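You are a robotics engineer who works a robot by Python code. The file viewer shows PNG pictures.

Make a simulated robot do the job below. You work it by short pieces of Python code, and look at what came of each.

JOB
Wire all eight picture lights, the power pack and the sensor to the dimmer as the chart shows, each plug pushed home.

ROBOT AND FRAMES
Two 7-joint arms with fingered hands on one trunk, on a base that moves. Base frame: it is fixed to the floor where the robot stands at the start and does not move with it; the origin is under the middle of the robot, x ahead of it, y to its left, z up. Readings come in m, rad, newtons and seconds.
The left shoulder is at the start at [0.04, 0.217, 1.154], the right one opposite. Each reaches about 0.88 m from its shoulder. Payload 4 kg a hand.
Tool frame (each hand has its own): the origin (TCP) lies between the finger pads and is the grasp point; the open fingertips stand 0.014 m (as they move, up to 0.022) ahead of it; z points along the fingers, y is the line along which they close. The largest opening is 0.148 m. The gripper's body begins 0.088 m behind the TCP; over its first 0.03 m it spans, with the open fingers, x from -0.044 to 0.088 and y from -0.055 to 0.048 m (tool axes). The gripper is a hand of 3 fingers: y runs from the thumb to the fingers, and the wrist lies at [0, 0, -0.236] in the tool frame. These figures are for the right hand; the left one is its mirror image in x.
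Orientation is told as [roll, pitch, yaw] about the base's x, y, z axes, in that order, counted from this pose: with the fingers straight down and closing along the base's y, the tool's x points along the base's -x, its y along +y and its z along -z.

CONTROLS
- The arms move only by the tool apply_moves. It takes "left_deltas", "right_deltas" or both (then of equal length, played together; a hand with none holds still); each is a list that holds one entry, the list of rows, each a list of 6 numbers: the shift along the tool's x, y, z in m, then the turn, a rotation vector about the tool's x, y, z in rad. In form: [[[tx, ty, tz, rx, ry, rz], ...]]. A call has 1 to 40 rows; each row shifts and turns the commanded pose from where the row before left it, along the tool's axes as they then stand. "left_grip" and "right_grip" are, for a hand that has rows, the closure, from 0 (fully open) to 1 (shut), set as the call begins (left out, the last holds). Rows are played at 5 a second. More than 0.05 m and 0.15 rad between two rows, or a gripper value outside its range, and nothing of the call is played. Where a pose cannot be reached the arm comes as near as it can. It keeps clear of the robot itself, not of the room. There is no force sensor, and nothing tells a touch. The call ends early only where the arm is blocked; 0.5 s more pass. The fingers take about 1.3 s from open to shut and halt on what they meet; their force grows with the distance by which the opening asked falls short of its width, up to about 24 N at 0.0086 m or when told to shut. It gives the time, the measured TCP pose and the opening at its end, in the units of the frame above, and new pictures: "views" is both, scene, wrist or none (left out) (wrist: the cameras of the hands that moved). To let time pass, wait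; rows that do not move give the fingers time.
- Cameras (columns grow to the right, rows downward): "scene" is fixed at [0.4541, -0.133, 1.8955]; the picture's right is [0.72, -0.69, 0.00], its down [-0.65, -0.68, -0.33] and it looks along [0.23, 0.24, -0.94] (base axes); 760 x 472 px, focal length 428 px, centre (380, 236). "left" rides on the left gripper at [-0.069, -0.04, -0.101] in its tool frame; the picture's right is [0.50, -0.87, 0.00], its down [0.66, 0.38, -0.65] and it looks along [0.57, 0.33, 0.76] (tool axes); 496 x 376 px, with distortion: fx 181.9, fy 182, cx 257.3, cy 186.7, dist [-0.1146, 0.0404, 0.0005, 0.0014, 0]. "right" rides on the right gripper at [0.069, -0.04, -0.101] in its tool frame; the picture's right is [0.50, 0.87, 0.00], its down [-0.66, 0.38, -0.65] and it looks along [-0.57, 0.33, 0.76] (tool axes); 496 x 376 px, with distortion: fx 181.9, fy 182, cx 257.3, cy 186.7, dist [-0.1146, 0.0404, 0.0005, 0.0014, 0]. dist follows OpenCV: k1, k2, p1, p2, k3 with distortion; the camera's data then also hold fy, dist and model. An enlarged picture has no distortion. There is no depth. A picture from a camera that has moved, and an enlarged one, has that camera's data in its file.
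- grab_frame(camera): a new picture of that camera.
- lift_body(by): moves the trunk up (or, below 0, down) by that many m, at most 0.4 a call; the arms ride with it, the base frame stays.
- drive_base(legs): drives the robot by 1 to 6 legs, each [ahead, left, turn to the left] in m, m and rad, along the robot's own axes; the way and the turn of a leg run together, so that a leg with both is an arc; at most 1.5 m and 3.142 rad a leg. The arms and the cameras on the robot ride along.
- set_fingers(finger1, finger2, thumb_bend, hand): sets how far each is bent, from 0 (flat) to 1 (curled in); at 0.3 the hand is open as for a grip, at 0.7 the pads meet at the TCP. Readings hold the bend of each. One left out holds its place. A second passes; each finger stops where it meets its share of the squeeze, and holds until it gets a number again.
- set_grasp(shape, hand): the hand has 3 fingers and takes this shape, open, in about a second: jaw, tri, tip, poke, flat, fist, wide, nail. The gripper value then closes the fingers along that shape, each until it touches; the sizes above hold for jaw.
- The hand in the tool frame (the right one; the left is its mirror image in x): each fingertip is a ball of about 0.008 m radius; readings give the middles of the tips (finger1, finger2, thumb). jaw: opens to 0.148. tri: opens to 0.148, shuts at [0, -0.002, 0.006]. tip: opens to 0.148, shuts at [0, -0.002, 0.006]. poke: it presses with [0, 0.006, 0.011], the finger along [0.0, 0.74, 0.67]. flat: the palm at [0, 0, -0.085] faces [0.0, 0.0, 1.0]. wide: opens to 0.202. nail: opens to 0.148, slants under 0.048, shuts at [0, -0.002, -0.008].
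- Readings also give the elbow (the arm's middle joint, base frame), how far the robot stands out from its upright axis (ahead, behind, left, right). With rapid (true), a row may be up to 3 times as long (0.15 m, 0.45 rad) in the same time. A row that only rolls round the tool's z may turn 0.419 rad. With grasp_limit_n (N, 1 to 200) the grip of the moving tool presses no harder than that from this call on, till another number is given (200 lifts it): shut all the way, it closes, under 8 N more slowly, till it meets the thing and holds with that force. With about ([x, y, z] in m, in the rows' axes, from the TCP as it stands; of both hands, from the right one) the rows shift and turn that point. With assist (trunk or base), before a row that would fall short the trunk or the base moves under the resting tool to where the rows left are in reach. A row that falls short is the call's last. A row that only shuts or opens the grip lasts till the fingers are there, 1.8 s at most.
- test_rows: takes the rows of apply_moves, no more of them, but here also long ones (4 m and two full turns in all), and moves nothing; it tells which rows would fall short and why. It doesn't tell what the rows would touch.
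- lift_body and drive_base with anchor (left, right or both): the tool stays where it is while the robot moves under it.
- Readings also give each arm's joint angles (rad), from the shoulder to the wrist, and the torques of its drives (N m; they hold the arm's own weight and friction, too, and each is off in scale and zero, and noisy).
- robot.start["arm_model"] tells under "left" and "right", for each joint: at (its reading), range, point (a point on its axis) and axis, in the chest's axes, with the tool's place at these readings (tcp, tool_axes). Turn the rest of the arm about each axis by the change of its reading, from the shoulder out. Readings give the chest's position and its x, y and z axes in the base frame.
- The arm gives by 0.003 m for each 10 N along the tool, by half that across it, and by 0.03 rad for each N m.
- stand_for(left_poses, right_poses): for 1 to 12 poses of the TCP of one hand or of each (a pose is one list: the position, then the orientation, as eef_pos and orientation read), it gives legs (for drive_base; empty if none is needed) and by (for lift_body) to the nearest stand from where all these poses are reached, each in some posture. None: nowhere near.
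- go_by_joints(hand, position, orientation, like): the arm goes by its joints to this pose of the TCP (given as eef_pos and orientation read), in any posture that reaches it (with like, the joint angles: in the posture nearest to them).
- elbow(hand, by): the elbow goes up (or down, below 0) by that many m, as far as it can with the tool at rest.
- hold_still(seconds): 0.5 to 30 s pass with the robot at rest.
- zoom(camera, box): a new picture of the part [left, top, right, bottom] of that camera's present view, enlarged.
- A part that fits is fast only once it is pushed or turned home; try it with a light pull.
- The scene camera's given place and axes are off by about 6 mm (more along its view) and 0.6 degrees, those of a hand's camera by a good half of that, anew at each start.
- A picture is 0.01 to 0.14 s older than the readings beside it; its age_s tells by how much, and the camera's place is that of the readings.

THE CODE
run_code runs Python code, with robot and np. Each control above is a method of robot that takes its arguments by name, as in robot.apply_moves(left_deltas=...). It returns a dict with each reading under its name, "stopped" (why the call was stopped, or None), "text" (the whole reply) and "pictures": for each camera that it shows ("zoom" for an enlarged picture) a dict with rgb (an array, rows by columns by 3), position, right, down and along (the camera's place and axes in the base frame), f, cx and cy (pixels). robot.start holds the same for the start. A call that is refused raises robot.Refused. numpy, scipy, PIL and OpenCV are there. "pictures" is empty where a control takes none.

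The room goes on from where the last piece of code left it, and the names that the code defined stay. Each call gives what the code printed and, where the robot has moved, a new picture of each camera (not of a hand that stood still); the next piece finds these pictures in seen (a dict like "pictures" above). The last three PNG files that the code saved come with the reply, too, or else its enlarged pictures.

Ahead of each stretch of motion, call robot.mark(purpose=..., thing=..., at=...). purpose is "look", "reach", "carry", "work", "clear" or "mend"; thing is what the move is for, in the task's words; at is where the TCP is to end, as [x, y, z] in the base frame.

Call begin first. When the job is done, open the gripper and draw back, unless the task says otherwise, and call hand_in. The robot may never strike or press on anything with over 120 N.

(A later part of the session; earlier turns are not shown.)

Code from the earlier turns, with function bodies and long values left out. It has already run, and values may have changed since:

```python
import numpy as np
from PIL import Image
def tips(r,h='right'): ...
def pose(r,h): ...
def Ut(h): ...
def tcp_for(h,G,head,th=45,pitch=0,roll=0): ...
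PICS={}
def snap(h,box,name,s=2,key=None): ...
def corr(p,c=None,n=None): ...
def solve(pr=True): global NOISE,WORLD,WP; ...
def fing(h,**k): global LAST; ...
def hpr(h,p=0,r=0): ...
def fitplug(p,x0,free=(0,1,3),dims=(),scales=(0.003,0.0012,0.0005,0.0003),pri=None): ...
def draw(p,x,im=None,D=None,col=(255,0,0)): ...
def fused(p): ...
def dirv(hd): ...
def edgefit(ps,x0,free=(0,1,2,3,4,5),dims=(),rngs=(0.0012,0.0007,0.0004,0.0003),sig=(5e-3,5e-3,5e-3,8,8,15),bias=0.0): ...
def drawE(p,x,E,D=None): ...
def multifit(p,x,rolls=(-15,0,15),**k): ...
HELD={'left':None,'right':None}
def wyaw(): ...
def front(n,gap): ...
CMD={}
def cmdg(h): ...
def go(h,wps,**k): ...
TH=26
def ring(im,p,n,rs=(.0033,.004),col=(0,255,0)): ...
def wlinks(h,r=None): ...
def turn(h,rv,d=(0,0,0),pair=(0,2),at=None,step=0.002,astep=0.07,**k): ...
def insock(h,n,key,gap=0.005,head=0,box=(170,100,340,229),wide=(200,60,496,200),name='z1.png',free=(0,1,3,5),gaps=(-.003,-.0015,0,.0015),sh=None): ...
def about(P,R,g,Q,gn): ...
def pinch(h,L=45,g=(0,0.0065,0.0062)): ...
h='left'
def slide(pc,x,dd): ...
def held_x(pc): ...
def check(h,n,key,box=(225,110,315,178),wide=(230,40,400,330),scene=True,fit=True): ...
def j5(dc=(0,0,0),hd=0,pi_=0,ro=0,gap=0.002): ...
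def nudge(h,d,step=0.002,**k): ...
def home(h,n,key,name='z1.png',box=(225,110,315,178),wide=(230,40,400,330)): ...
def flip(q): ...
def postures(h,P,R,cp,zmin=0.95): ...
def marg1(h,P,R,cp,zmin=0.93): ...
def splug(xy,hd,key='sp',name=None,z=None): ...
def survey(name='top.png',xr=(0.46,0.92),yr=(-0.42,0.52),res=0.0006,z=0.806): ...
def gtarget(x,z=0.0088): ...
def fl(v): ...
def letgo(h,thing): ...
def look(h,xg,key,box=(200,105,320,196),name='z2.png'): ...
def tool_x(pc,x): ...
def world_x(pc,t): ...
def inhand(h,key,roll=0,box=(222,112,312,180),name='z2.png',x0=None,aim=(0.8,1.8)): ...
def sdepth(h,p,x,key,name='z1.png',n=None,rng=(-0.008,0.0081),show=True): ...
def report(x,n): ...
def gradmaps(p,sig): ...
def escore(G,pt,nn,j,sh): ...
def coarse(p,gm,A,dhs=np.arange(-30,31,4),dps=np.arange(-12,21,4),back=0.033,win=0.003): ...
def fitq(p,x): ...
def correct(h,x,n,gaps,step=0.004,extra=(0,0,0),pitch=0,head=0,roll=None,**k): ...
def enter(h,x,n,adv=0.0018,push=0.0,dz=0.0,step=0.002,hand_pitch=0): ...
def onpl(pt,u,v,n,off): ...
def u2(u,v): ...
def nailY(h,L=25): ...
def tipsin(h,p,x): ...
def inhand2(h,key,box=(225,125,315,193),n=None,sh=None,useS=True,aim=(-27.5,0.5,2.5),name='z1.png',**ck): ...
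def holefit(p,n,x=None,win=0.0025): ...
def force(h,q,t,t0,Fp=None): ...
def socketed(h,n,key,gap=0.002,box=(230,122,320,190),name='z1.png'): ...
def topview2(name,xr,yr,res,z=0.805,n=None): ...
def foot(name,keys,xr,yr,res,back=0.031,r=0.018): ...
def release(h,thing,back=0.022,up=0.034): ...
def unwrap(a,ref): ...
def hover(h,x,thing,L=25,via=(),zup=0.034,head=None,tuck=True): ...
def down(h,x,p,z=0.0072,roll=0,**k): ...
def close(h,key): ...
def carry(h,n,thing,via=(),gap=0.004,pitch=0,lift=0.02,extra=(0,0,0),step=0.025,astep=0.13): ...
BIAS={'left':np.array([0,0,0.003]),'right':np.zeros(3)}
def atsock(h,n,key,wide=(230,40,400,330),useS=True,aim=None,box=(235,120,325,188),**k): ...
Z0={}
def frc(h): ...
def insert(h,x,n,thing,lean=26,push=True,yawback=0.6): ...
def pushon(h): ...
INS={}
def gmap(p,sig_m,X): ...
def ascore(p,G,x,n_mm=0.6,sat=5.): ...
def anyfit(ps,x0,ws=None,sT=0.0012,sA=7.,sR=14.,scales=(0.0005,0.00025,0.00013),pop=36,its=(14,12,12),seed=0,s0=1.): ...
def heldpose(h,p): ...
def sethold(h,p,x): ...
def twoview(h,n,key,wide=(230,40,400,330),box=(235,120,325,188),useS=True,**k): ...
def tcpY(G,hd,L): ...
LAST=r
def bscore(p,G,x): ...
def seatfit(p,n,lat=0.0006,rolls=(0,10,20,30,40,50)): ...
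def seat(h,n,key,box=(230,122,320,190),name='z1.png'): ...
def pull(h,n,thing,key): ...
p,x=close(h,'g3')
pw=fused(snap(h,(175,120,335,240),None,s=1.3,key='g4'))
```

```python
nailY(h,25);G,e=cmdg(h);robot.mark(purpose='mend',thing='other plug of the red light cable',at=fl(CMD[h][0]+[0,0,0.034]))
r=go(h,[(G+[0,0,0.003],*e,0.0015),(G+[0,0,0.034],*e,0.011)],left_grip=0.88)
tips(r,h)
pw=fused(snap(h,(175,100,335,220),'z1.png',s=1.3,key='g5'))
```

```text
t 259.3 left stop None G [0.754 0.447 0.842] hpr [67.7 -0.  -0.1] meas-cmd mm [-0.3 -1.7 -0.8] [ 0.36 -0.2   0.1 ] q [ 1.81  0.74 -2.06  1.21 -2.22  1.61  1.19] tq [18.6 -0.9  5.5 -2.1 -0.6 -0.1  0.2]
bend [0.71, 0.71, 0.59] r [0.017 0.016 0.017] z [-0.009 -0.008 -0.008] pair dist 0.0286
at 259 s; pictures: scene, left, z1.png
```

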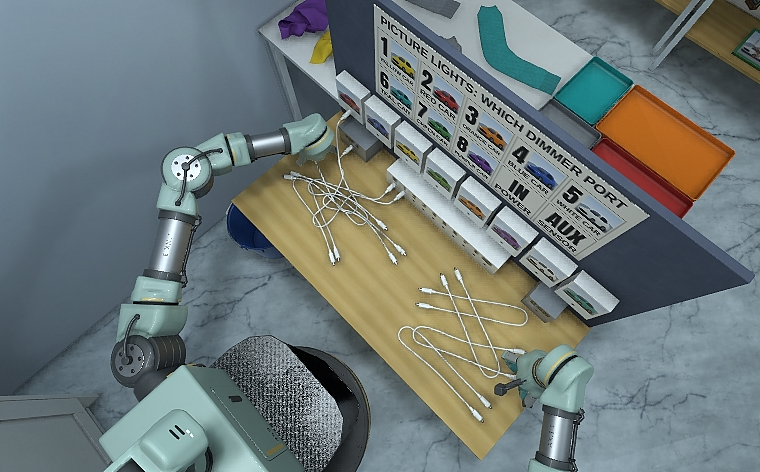

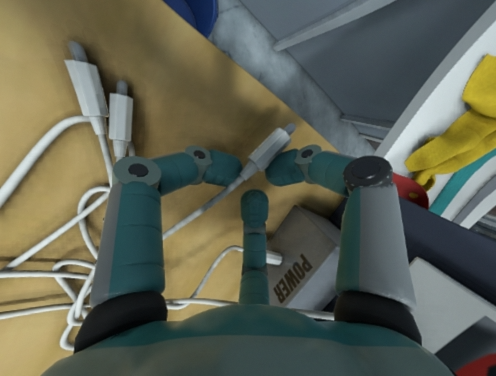

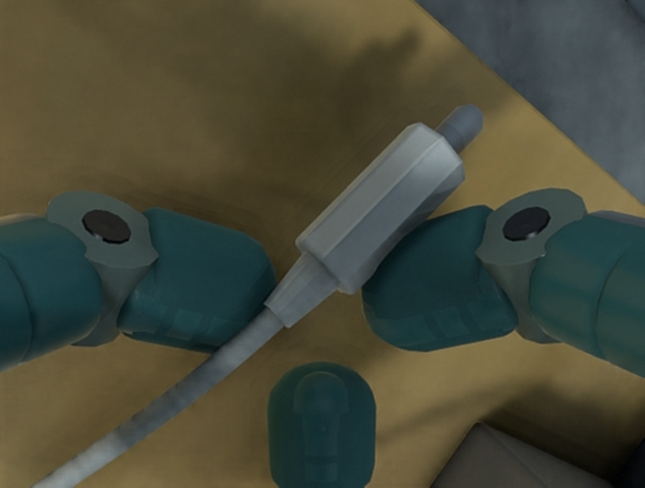

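```python
print(LAST['right_fingertips'])
G,e=cmdg(h)
r=go(h,[(G+[-0.002,-0.003,-0.027],*e,0.012)],pr=False)
G,e=cmdg(h)
r=go(h,[(G+[0,0,0.003],*e,0.0015),(G+[0,0,0.024],*e,0.011)],left_grip=0.74)
tips(r,h)
pw=fused(snap(h,(175,100,335,220),'z1.png',s=1.3,key='g6'))
```

```text
[[0.018, 0.0098, -0.0089], [-0.0183, 0.0099, -0.008], [0.0005, -0.0212, -0.0081]]
t 262.4 left stop None G [0.753 0.445 0.839] hpr [67.7 -0.  -0.1] meas-cmd mm [ 0.2 -0.9 -0.8] [ 0.36 -0.2   0.1 ] q [ 1.81  0.74 -2.06  1.23 -2.22  1.62  1.21] tq [18.5 -1.3  5.6 -2.4 -0.3 -0.1  0.1]
bend [0.64, 0.64, 0.53] r [0.027 0.028 0.028] z [-0.008 -0.009 -0.008] pair dist 0.0474
at 262 s; pictures: scene, left, z1.png
```

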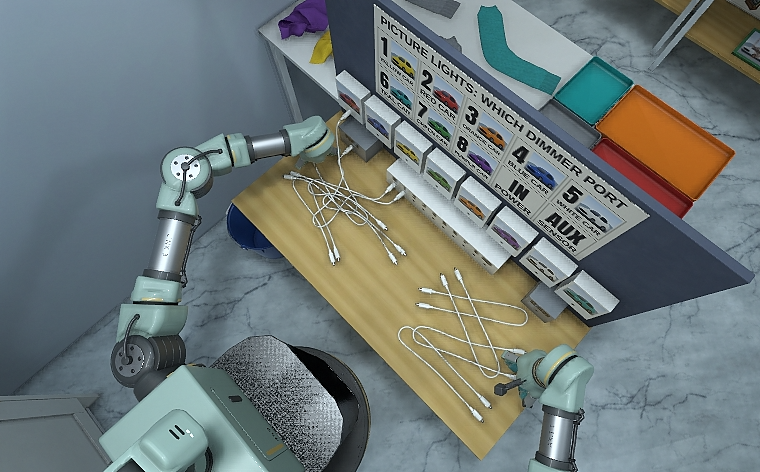

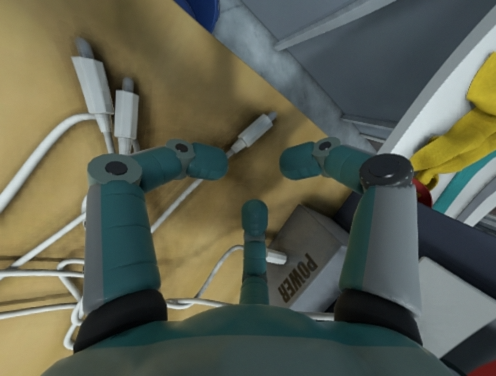

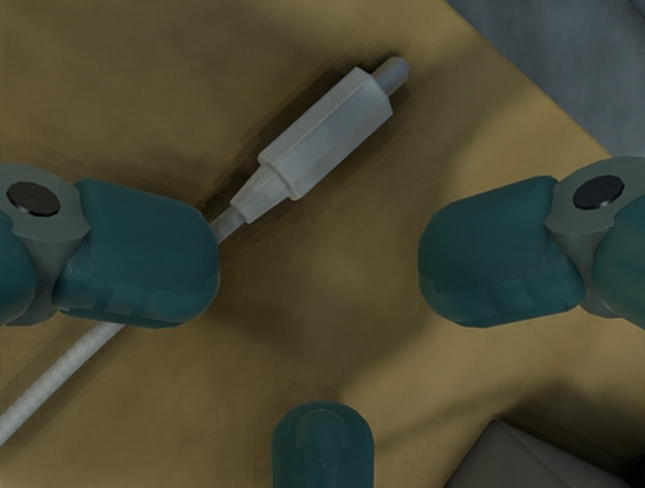

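```python
def onplane(p,u,v,z):
    d=np.array(p['along'])+(u-p['cx'])/p['f']*np.array(p['right'])+(v-p['cy'])/p['f']*np.array(p['down']);return p['position']+d*(z-p['position'][2])/d[2]
def look(h,xg,key,box=(205,105,325,196),name='z1.png',b=None):
    """plug on the table from the hand camera (b: a scene picture of it, if any); its pitch is fitted too"""
    if h=='right':box=(496-box[2]+18,box[1],496-box[0]+18,box[3])
    p=fused(snap(h,box,None,s=2,key=key));x=np.array(xg,float)
    x,D,e=fitplug(p,x,scales=(0.0012,0.0006,0.0003));x,D,e,E=multifit(p,x,free=(0,1,3,5))
    print('hand plug',x.round(4).tolist(),e[:2],round(fitq(p,x)),'vs guess',((x-xg)*[1e3,1e3,1e3,1,1,0]).round(1))
    R_=[edgefit([p],np.r_[x[:5],ro],sig=(2e-3,2e-3,0.5e-3,6,6,25)) for ro in(0,15,30,45)];a=max(R_,key=lambda a:fitq(p,a[0]))
    print(' with pitch',a[0].round(4).tolist(),a[2][:2],round(fitq(p,a[0])))
    if a[0][4]>2.5 and fitq(p,a[0])>0.98*fitq(p,x):x,D,e,E=a;print(' (tail raised)')
    if name:Image.fromarray(drawE(p,x,E[0])).save(name)
    return p,x
a=onplane(pw,374,94,0.8074);c=onplane(pw,282,178,0.8085);xg=np.r_[a,np.degrees(np.arctan2(*(a-c)[[1,0]])),0,0];print(xg)
p,x=look(h,xg,'g7',box=(200,95,320,186));tipsin(h,p,x)
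```

```text
[ 0.757  0.493  0.807 71.329  0.     0.   ]
hand plug [0.7561, 0.4931, 0.8074, 72.1151, 0.0, -19.1134] (1.55, [163]) 2446 vs guess [-0.4  0.3  0.   0.8  0.  -0. ]
 with pitch [0.7573, 0.4932, 0.8044, 70.756, 3.6616, 25.8644] (0.38, [175]) 2637
 (tail raised)
tips in plug frame [[-52.1, 13.0, 29.0], [-55.5, -35.7, 29.0]]
at 262 s; pictures: z1.png
```

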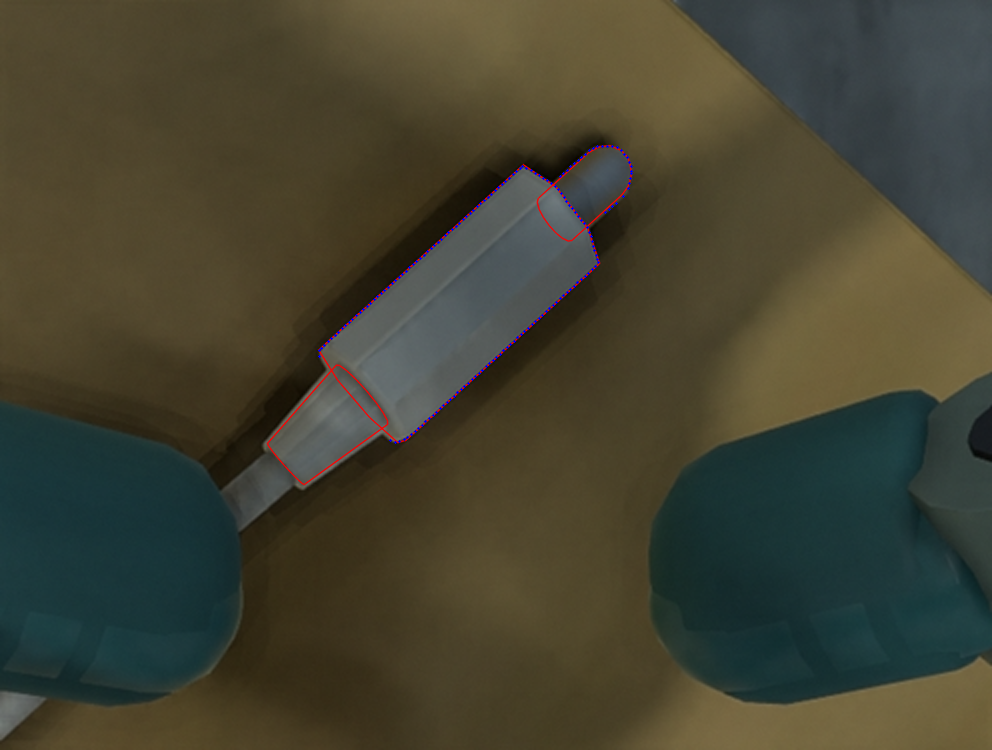

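```python
p1=fused(PICS['g1']);p2=fused(PICS['g2']);b=corr(PICS['sp']);x0=np.array([0.766,0.477,0.8062,68,5.5,-24])
for nm,ps in(('g1',[p1]),('g2',[p2]),('g1g2',[p1,p2]),('all',[p1,p2,b]),('g2b',[p2,b])):
    R_=[edgefit(ps,np.r_[x0[:5],ro],sig=(3e-3,3e-3,3e-3,6,6,25)) for ro in(0,15,30,45)];a=max(R_,key=lambda a:sum(fitq(q,a[0]) for q in ps));print(nm,a[0].round(4).tolist(),a[2][:2],end=' ');tipsin(h,p2,a[0])
for k,xx in(('f2',[0.7709,0.4253,0.8074,79.85,0,-15]),('f3',[0.7721,0.4259,0.8074,80.06,0,-36])):
    q=fused(PICS[k]);R_=[edgefit([q],np.r_[xx[:5],ro],sig=(3e-3,3e-3,3e-3,6,6,25)) for ro in(0,15,30,45)];a=max(R_,key=lambda a:fitq(q,a[0]));print(k,a[0].round(4).tolist(),a[2][:2],end=' ');tipsin(h,q,a[0])
```

```text
g1 [0.7674, 0.4772, 0.8039, 67.9804, 4.9333, 13.9863] (0.38, [152]) tips in plug frame [[-30.8, 14.8, 2.1], [-29.4, -10.3, 3.0]]
g2 [0.7638, 0.4776, 0.8096, 67.5188, 8.1115, 14.4298] (0.21, [144]) tips in plug frame [[-29.2, 11.1, -5.1], [-27.7, -14.0, -4.1]]
g1g2 [0.7661, 0.4774, 0.8062, 65.2483, 10.8027, 19.6319] (0.8, [133, 130]) tips in plug frame [[-30.7, 12.0, -3.4], [-28.3, -13.0, -2.1]]
all [0.7659, 0.477, 0.8064, 67.4387, 6.4289, 63.9641] (0.73, [157, 100, 51]) tips in plug frame [[-30.0, 13.2, -1.1], [-28.4, -11.9, -0.1]]
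g2b [0.7662, 0.4777, 0.8062, 67.5873, 7.8295, 22.2244] (0.43, [150, 49]) tips in plug frame [[-30.6, 13.2, -1.7], [-29.2, -11.9, -0.7]]
f2 [0.7686, 0.4246, 0.812, 79.4129, 0.9008, 21.3828] (0.18, [158]) tips in plug frame [[-32.8, 11.8, 33.6], [-32.2, -15.1, 33.8]]
f3 [0.7728, 0.4263, 0.8061, 81.0459, -1.7584, 20.3707] (0.17, [152]) tips in plug frame [[-30.0, 15.0, 4.3], [-28.9, -12.6, 6.5]]
at 262 s; pictures: none, as the robot has not moved
```

```python
def look(h,xg,key,box=(205,105,325,196),name='z1.png'):
    """plug on the table from the hand camera; its pitch is fitted too"""
    if h=='right':box=(496-box[2]+18,box[1],496-box[0]+18,box[3])
    p=fused(snap(h,box,None,s=2,key=key));x=np.array(xg,float)
    x,D,e=fitplug(p,x,scales=(0.0012,0.0006,0.0003));x,D,e,E=multifit(p,x,free=(0,1,3,5))
    print('hand plug',x.round(4).tolist(),e[:2],round(fitq(p,x)),'vs guess',((x-xg)*[1e3,1e3,1e3,1,1,0]).round(1))
    R_=[edgefit([p],np.r_[x[:5],ro],free=(0,1,3,4,5),sig=(2e-3,2e-3,2e-3,6,6,25)) for ro in(0,15,30,45)];a=max(R_,key=lambda a:fitq(p,a[0]))
    print(' with pitch',a[0].round(4).tolist(),a[2][:2],round(fitq(p,a[0])))
    if a[0][4]>2.5 and fitq(p,a[0])>0.98*fitq(p,x):x,D,e,E=a;print(' (tail raised)')
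    if name:Image.fromarray(drawE(p,x,E[0])).save(name)
    return p,x
x=np.array([0.7562,0.4931,0.8072,70.7,4,25.]);G=gtarget(x,0.0083)+[0,0,0.034]-0.004*dirv(x[3])
robot.mark(purpose='mend',thing='other plug of the red light cable',at=fl(tcp_for(h,gtarget(x,0.01),x[3],TH)[0]))
r=go(h,[(G,x[3],0,0,0.008)],left_grip=0.905);tips(r,h);r=fing(h,thumb_bend=1.0)
p,x=look(h,x,'g8');tipsin(h,p,x)
```

```text
t 263.6 left stop None G [0.743 0.462 0.844] hpr [70.6 -0.  -0.1] meas-cmd mm [-1.8  0.7 -0. ] [-0.1  -0.04 -0.11] q [ 1.82  0.77 -2.07  1.23 -2.23  1.64  1.22] tq [18.1 -0.7  5.4 -2.2 -0.4 -0.1  0.1]
bend [0.76, 0.76, 0.6] r [0.009 0.01  0.012] z [-0.013 -0.013 -0.012] pair dist 0.018
bend [0.71, 0.71, 1.0] r [0.015 0.015 0.029] z [-0.008 -0.008 -0.039] pair dist 0.0396
hand plug [0.7551, 0.4937, 0.8072, 70.4511, 4.0, -23.4225] (0.8, [159]) 2192 vs guess [-1.1  0.6  0.  -0.2  0.  -0. ]
 with pitch [0.7551, 0.4937, 0.8072, 70.1687, 4.4924, 21.5941] (0.73, [159]) 2231
 (tail raised)
tips in plug frame [[-36.3, 13.2, 32.3], [-37.2, -12.7, 32.4]]
at 265 s; pictures: scene, left, z1.png
```

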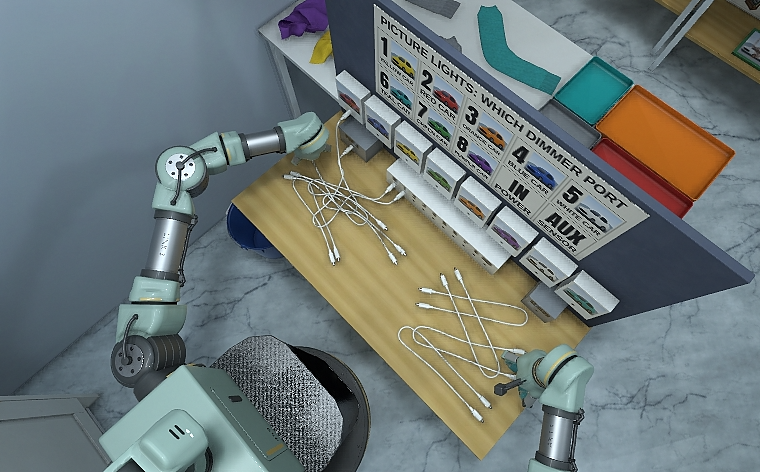

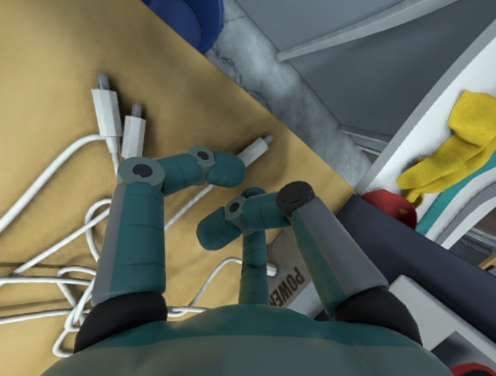

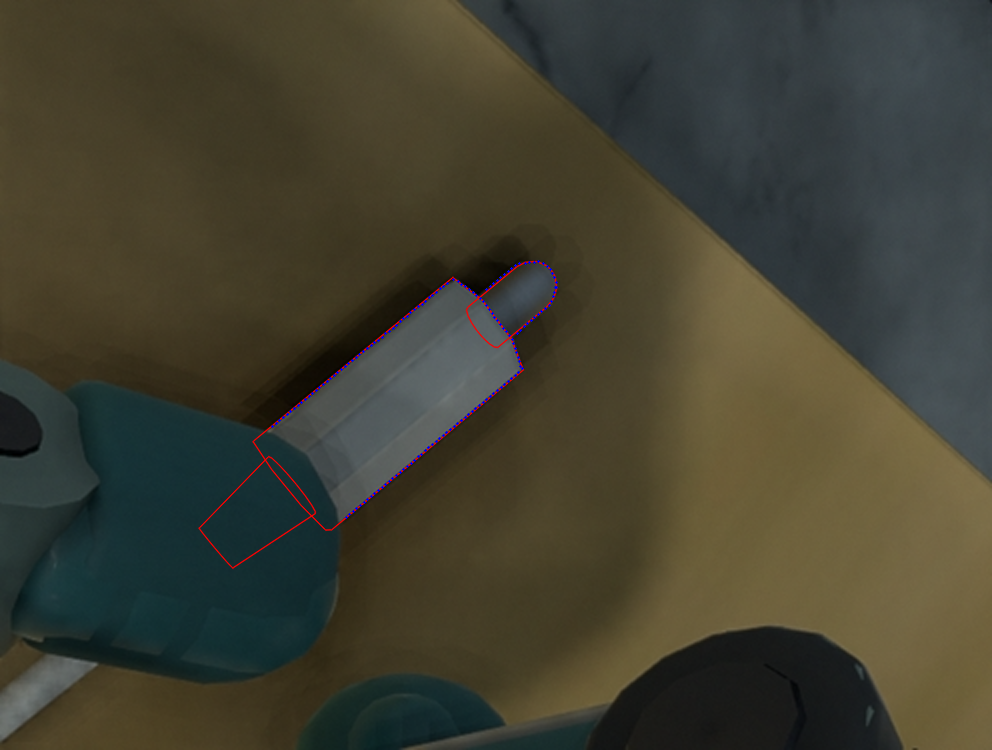

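```python
r=down(h,x,p,z=0.0092)
p,x=look(h,x,'g9',box=(215,115,325,198));tipsin(h,p,x)
```

```text
t 266.6 left stop None G [0.745 0.467 0.812] hpr [70.3  0.  -0.1] meas-cmd mm [-1.1  1.4  0.5] [ 0.1  -0.01 -0.19] q [ 1.77  0.76 -2.09  1.2  -2.2   1.55  1.26] tq [17.3 -1.2  5.6 -2.4 -0.4 -0.2  0.2]
force [ 0.3  0.3 -0.5] [[-0.0128, 0.0072, -0.0078], [0.0131, 0.0081, -0.0084]]
hand plug [0.7555, 0.4943, 0.8072, 70.9571, 4.4924, 4.757] (0.27, [136]) 2005 vs guess [ 0.4  0.7  0.   0.8  0.  -0. ]
 with pitch [0.7553, 0.4943, 0.8072, 70.5987, 4.9528, 20.5282] (0.27, [147]) 2034
 (tail raised)
tips in plug frame [[-28.6, 13.5, 0.9], [-29.8, -12.4, 1.0]]
at 267 s; pictures: scene, left, z1.png
```

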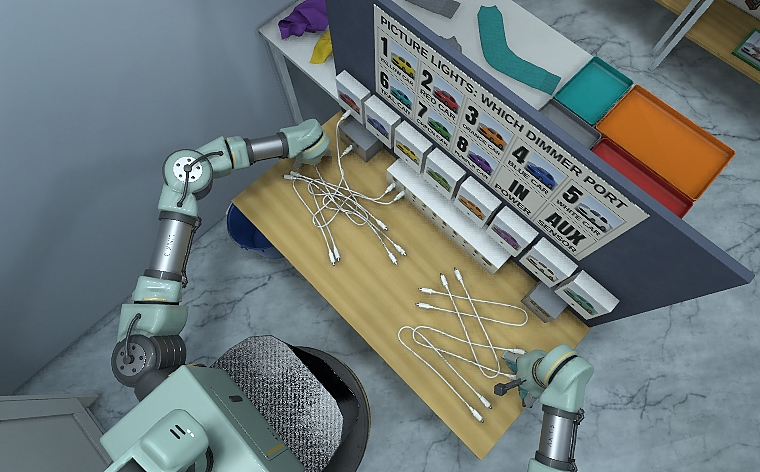

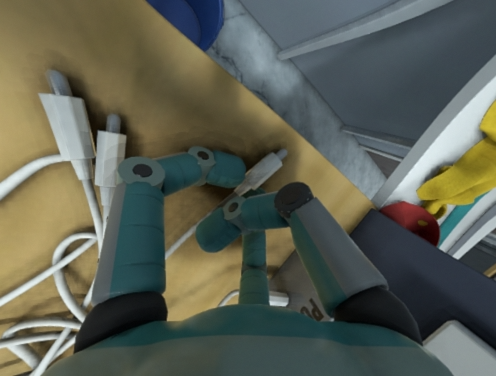

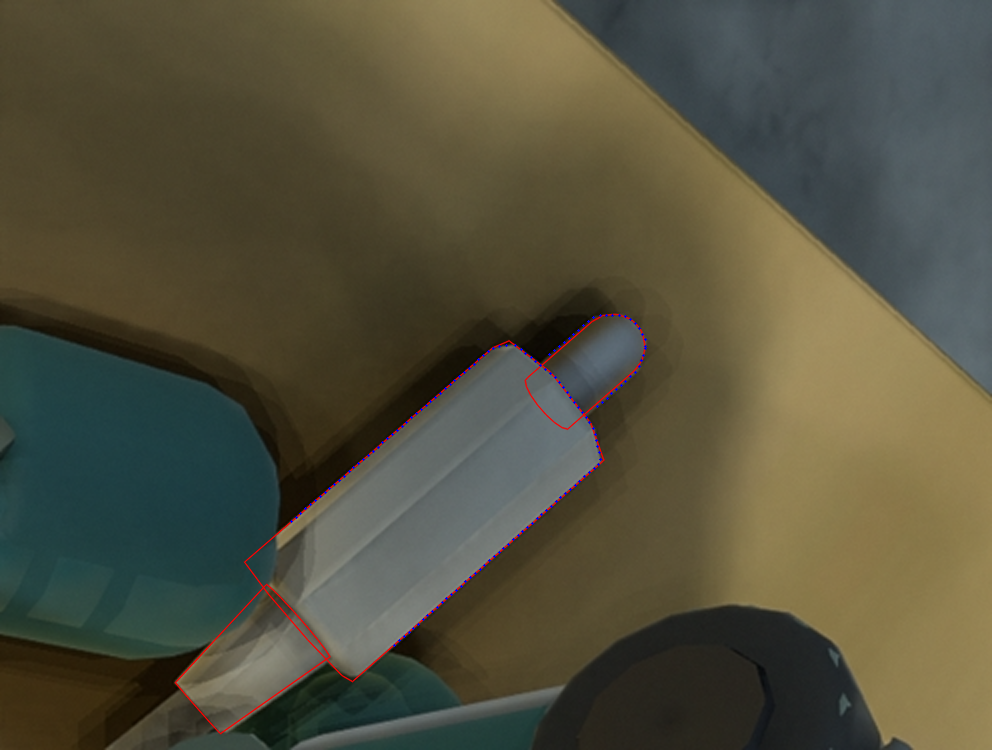

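```python
G,e=cmdg(h);r=go(h,[(G+[0,0,0.0016]-0.0005*dirv(e[0]),*e,0.002)])
p,x=look(h,x,'g10',box=(215,115,325,198),name=None);t=tipsin(h,p,x)
if 1.8<t[:,2].mean()<4:p,x=close(h,'g11')
```

```text
t 267.3 left stop None G [0.745 0.465 0.812] hpr [70.3  0.   0. ] meas-cmd mm [-1.6 -0.2 -0.7] [ 0.1  -0.01 -0.08] q [ 1.78  0.76 -2.09  1.21 -2.2   1.56  1.26] tq [18.2 -0.2  5.4 -2.  -0.3 -0.1  0.1]
hand plug [0.7544, 0.4936, 0.8072, 70.5223, 4.9528, -26.2288] (0.25, [149]) 2024 vs guess [-0.9 -0.7  0.  -0.1  0.  -0. ]
 with pitch [0.7544, 0.4936, 0.8072, 70.2942, 5.3475, 18.603] (0.21, [149]) 2023
 (tail raised)
tips in plug frame [[-29.6, 12.3, 0.9], [-30.7, -13.6, 0.9]]
at 267 s; pictures: scene, 756_zoom.png
```

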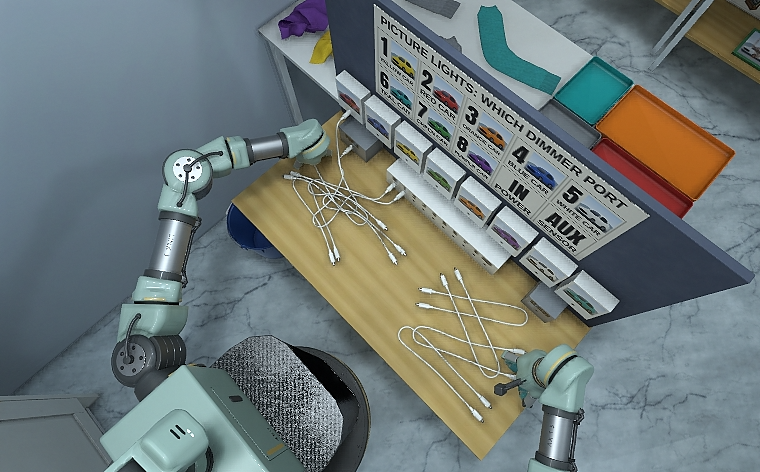

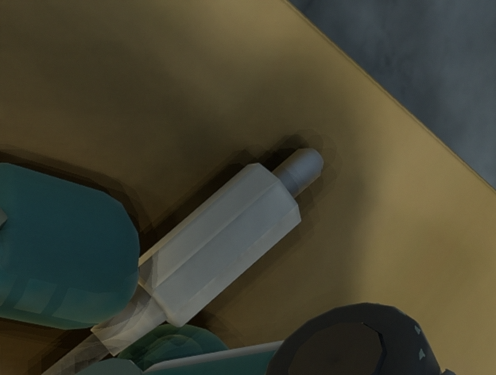

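```python
G,e=cmdg(h);r=go(h,[(G+[0.0003,0.0002,0.0013],*e,0.002)])
p,x=look(h,x,'g10',box=(215,115,325,198),name=None);t=tipsin(h,p,x)
if 1.5<t[:,2].mean()<4:p,x=close(h,'g11')
```

```text
t 268.1 left stop None G [0.745 0.466 0.814] hpr [70.3  0.   0. ] meas-cmd mm [-1.2  1.2  0.2] [ 0.1  -0.01 -0.08] q [ 1.78  0.76 -2.09  1.2  -2.2   1.56  1.25] tq [18.  -1.2  5.4 -2.4 -0.4 -0.1  0.2]
hand plug [0.7555, 0.494, 0.8072, 70.4482, 5.3475, 7.4035] (0.17, [137]) 1961 vs guess [ 1.1  0.4  0.   0.2  0.  -0. ]
 with pitch [0.7553, 0.4941, 0.8072, 70.5399, 5.0223, 20.1856] (0.23, [146]) 1982
 (tail raised)
tips in plug frame [[-28.7, 12.8, 3.4], [-29.9, -13.1, 3.5]]
bend [0.75, 0.75, 1.0] r [0.009 0.009 0.028] z [-0.01 -0.01 -0.04] pair dist 0.0417
[[-0.0092, 0.0007, -0.0097], [0.0089, 0.001, -0.0096]] tip distance 18.1
score 2394 mono tips mid [-30.4  -0.2   0.9] grip slide 1.6 in hand: yaw,pitch [ -0.7 -12.8] fit (0.31, [150]) tips [[-30.4, 9.3, 1.7], [-30.5, -8.8, 1.5]] F z 21.3
at 269 s; pictures: scene, z1.png
```

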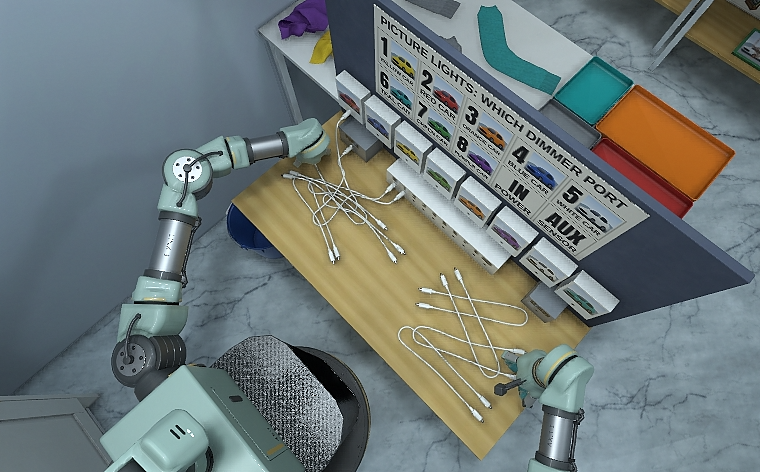

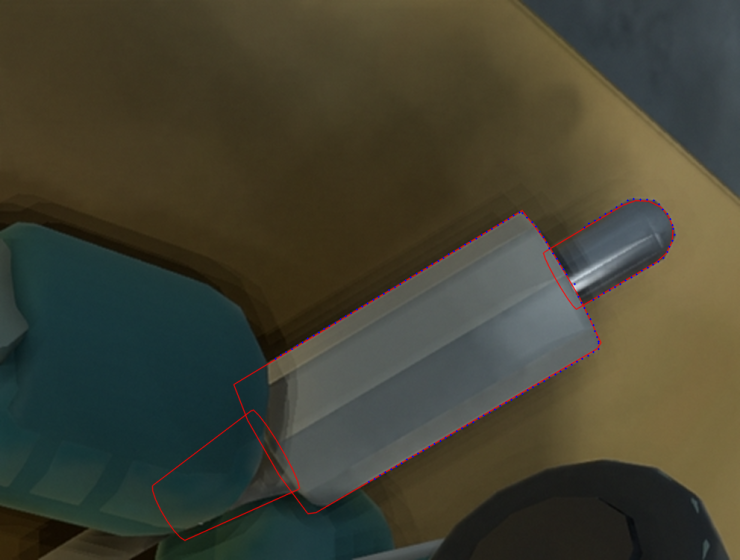

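```python
G0,e0=cmdg(h);print(G0,e0);Z0[h]=np.array(LAST[h+'_joint torques'])
robot.mark(purpose='carry',thing='red light cable to dimmer port 2',at=fl(tcp_for(h,front('2',0.005),wyaw(),TH,-10)[0]))
r=go(h,[(G0+[0,-0.004,0.014],e0[0]-3,e0[1],0,0.009),(np.array([0.755,0.42,0.862]),50,-12,0,0.025),(np.array([0.768,0.30,0.875]),22,-11,0,0.03)],astep=0.13)
print(r[h+'_fingertips'][:2]);frc(h)
topview2('top.png',(0.52,0.92),(-0.02,0.56),0.0005)
```

```text
[0.759 0.499 0.822] [ 69.465 -12.719   0.078]
t 271.6 left stop None G [0.766 0.297 0.873] hpr [ 22.  -11.    0.1] meas-cmd mm [-1.8 -2.6 -2.2] [ 0.01 -0.01  0.09] q [ 1.9   0.72 -2.01  1.65 -2.17  1.46  0.94] tq [16.4 -0.6  6.7 -1.9 -0.3 -0.3  0.2]
[[-0.0082, 0.0007, -0.0102], [0.0089, 0.001, -0.0096]]
force [-0.3 -1.8 -0.2]
at 272 s; pictures: scene, left, top.png
```

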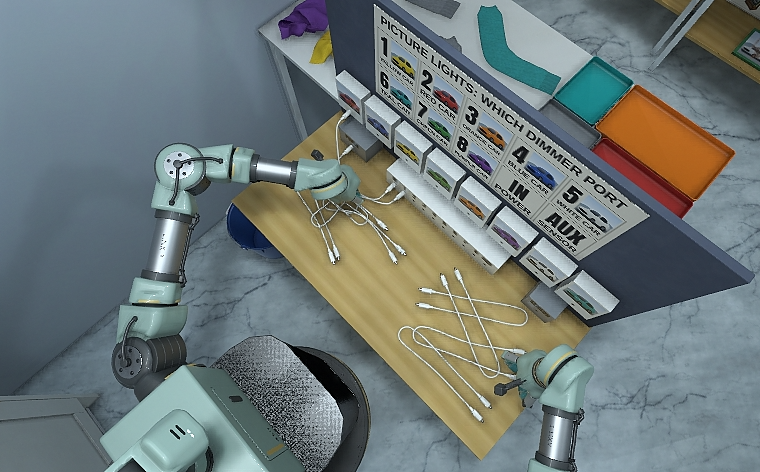

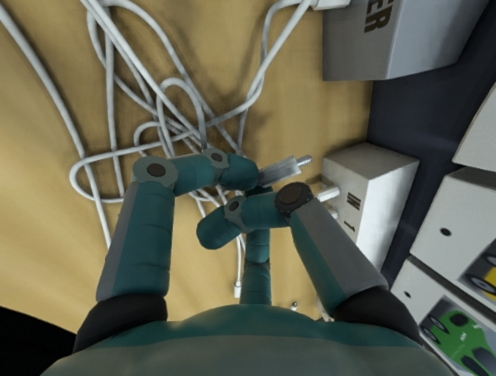

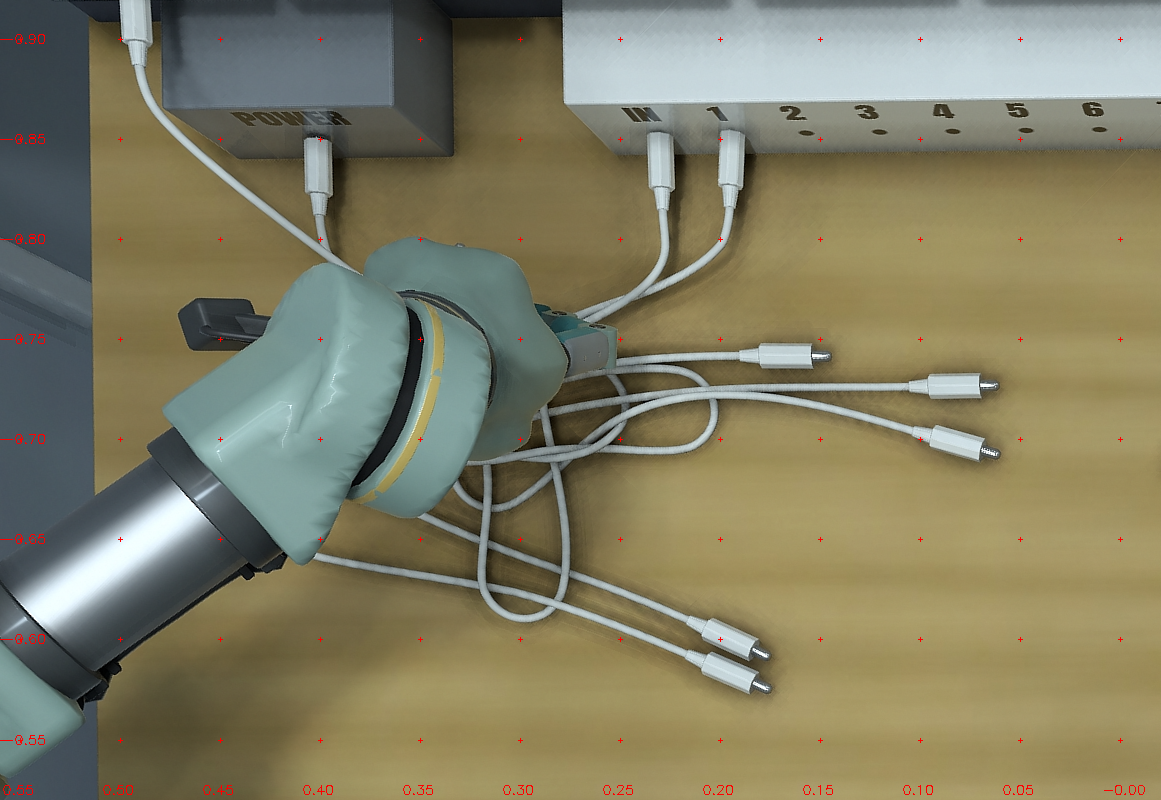

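```python
def carry2(h,n,via=(),gap=0.005,pitch=-10,extra=(0,0,0),step=0.025,astep=0.13,pre=(0.016,0.003),dh=0):
    hd=wyaw()+dh;Ft=front(n,gap)+np.array(extra)+BIAS[h]-[0,0,0.007*np.sin(np.radians(-pitch))]
    w=list(via)+[(Ft-pre[0]*dirv(hd)+[0,0,pre[1]],hd,pitch,0,step),(Ft,hd,pitch,0,0.007)]
    r=go(h,w,astep=astep);T=np.array(r[h+'_fingertips']);print(T[:2].tolist(),'tip distance',round(np.linalg.norm(T[0]-T[1])*1e3,1),'elbow',r[h+'_elbow']);return r
r=carry2(h,'2',via=[(np.array([0.793,0.195,0.864]),7,-10,0,0.028)],pre=(0.014,0.007));frc(h)
p,x=twoview(h,'2','g12')
```

```text
t 273.8 left stop None G [0.831 0.151 0.828] hpr [  0.6 -10.2   0.1] meas-cmd mm [-0.4  0.5 -2.8] [-0.03 -0.21  0.14] q [ 1.73  0.41 -1.93  1.34 -2.06  1.28  0.66] tq [19.8  0.2  6.8 -1.6 -0.3 -0.6  0.2]
[[-0.0082, 0.0007, -0.0102], [0.0078, 0.0003, -0.01]] tip distance 16.0 elbow [0.5141, 0.3382, 1.1004]
force [-1.1 -1.6  3.4]
locate [-0.4  1.3 -0. ] hole [ 0. -0.  0.] 609 | mono [213] [ 0.5  0.1 -0.2 -0.5 -1.5 -0.1]
tip-socket [-7.3 -0.2  8. ] F-socket [-16.    0.4   4.7] head,pitch -3.7 -20.5
scene hole [0.1 0.1 0. ] 554 slide 2.8 score 57 29 both [208, 51]
in hand: yaw,pitch [ -4.7 -22.4] tips [[-31.3, 9.6, 4.7], [-29.7, -6.3, 4.1]]
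tip-socket [-6.4 -1.9  5.6] F-socket [-15.1  -1.3   2.4] head,pitch -3.9 -19.9
at 274 s; pictures: scene, left, z1.png
```

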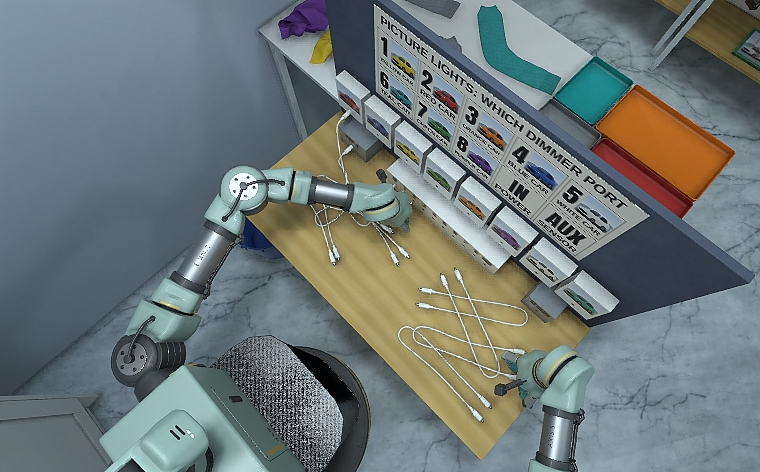

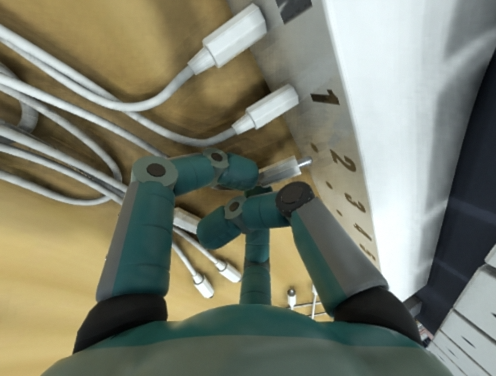

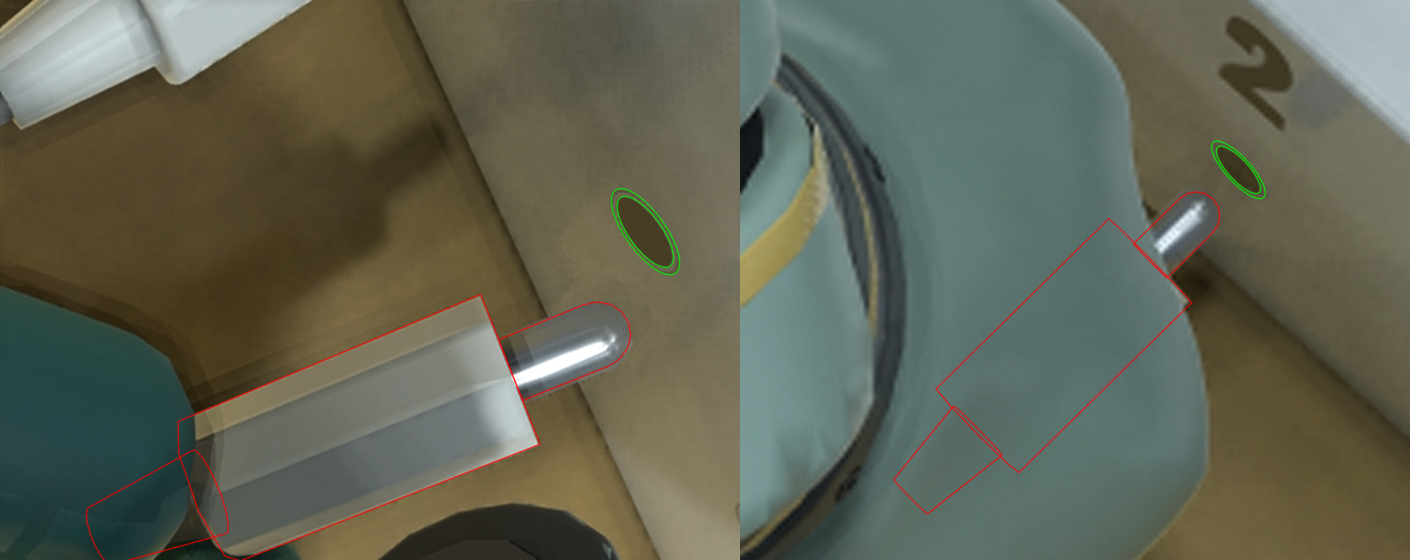

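```python
r=insert(h,x,'2','plug in dimmer port 2',lean=26,push=False)
g,A=HELD[h];P,R=pose(LAST,h);T=np.array(LAST[h+'_fingertips']);W=hpr(wyaw(),-1);HELD[h]=((T[0]+T[1])/2+R.T@W@np.array([0.031,0,-0.003]),R.T@W)
p,x=twoview(h,'2','g13',sA=8)
```

```text
lean now 22.4 hand heading 0.7
t 276.9 None tcp [0.812 0.15  0.826] meas-cmd [-2.2 -0.2 -2.2] tq [22.5  0.4  7.6 -2.4 -0.9 -1.2  0.2]
[[-0.0086, 0.002, -0.009], [0.0076, 0.0027, -0.0074]]
force [ 2.9 -0.4  2.6]
locate [ 0.2  0.6 -0. ] hole [-0.4  0.5 -0.4] 205 | mono [187] [ 0.8 -1.   0.2 -0.3  0.2  0. ]
tip-socket [ 3.1 -0.9 -1.4] F-socket [-6.2 -0.5 -1.3] head,pitch -2.1 0.4
scene hole [-0.1  0.1  0. ] 120 slide -1.4 score 55 25 both [183, 51]
in hand: yaw,pitch [-4.1  1. ] tips [[-32.3, 8.8, 2.9], [-31.1, -7.4, 1.1]]
tip-socket [ 2.8 -0.2 -0.3] F-socket [-6.6  0.1 -0.3] head,pitch -2.0 -0.0
at 277 s; pictures: scene, left, z1.png
```

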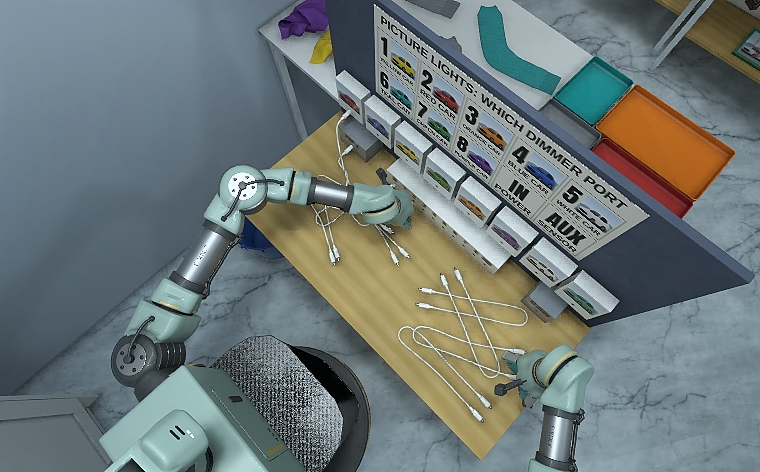

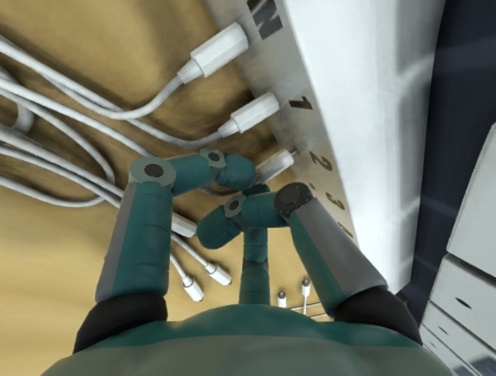

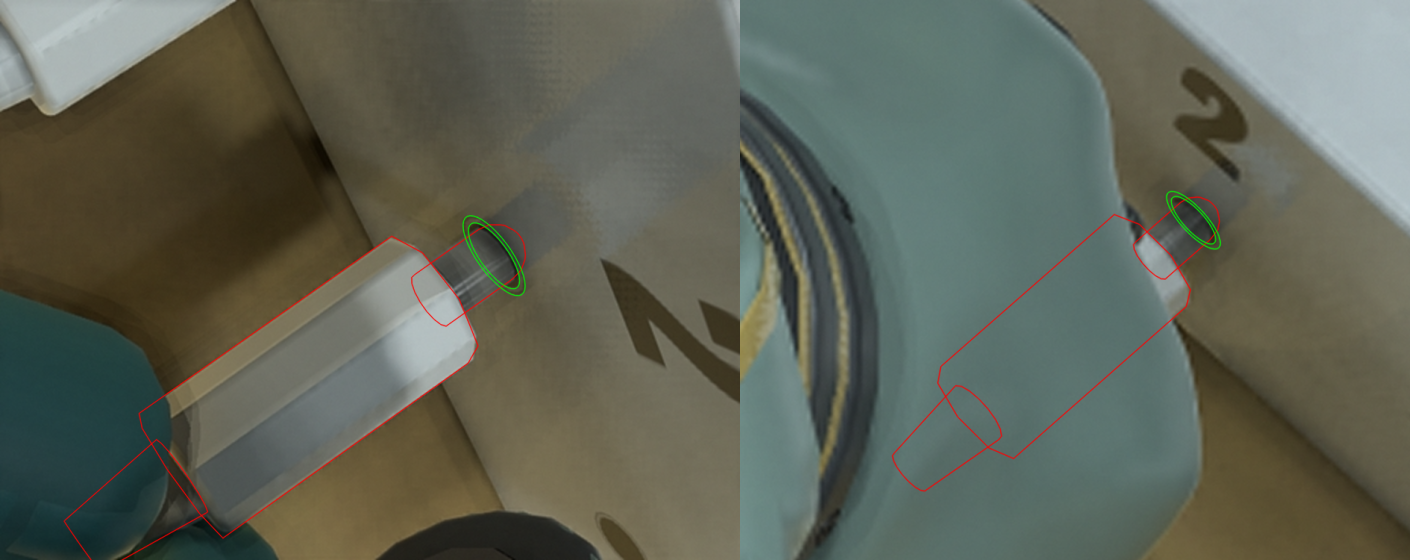

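```python
def pushon2(h,x,n,k=0.8):
    T2,R2,tl=INS[h];a=dirv(wyaw());e=WORLD[n]-(x[:3]-0.032*hpr(x[3],x[4])[:,0]);e-=a*(e@a);print('tail error',(e*1e3).round(1))
    INS[h]=(T2+k*np.clip(e,-0.003,0.003),R2,tl);return pushon(h)
r=pushon2(h,x,'2')
_=seat(h,'2','g14')
```

```text
tail error [ 0.  -1.2  0.3]
t 279.0 None tcp [0.824 0.149 0.829] meas-cmd [-7.  -0.3 -3.2] tq [24.6 -0.3  8.8 -5.5 -2.6 -3.2  0.1]
[[-0.0096, 0.0061, -0.0083], [0.0075, 0.0086, -0.0077]]
force [15.4 -2.   1.8]
hand gap -1.5 134 102  scene gap 7.0 5 0
at 279 s; pictures: scene, left, z1.png
```

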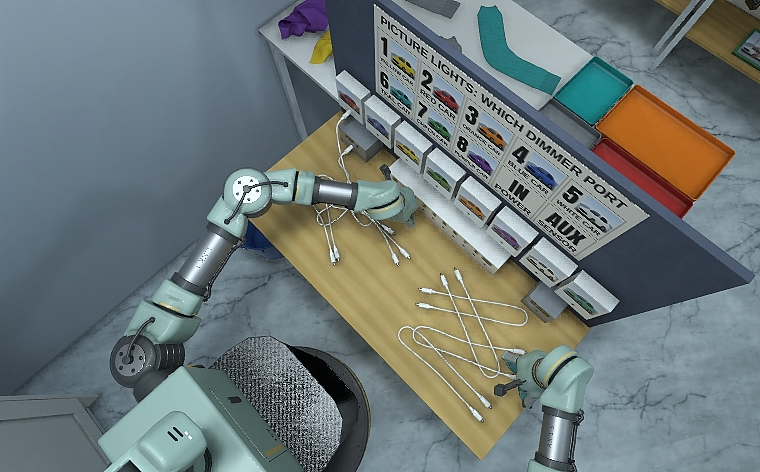

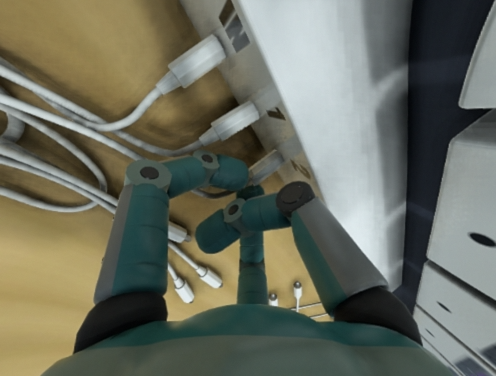

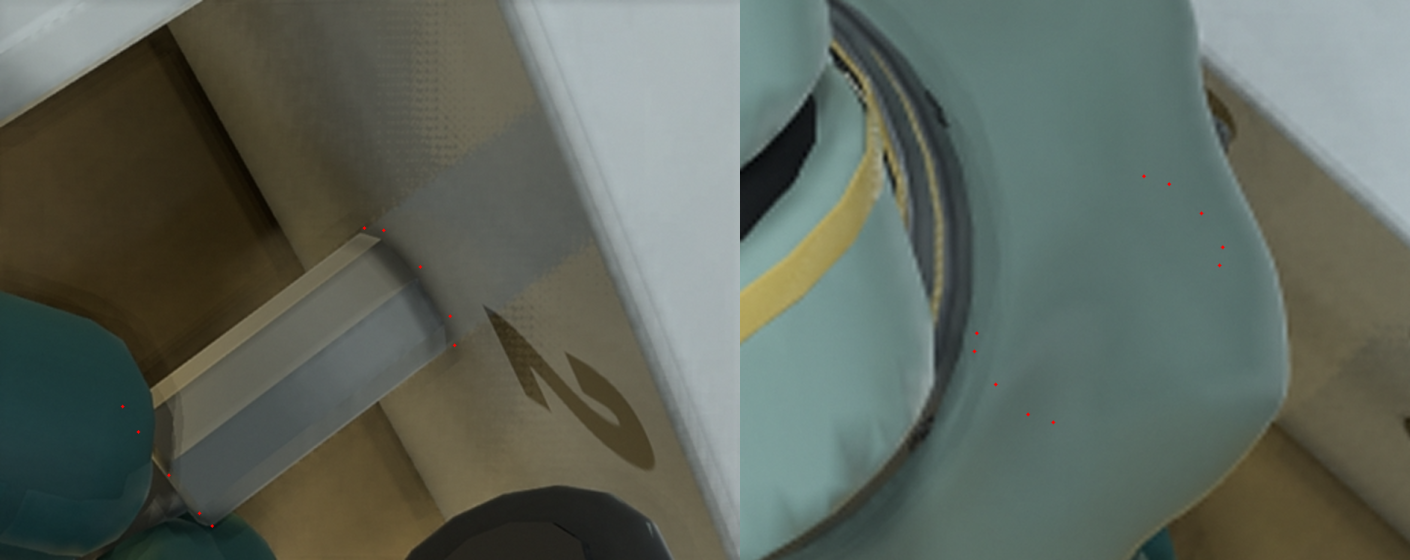

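```python
_=pull(h,'2','plug in dimmer port 2','g15')
topview2('top.png',(0.52,0.92),(-0.04,0.54),0.0005)
pw=fused(snap(h,(0,0,496,376),'z2.png',s=2,key='g16'))
```

```text
t 280.0 None tcp [0.817 0.15  0.825] meas-cmd [-0.   0.6 -2.6] tq [21.   0.   7.  -1.2 -0.2 -0.5  0.2]
force [-1.6 -0.2  1.9]
hand gap 0.0 139 107  scene gap -0.25 21 7
at 280 s; pictures: scene, left, z1.png, top.png, z2.png
```

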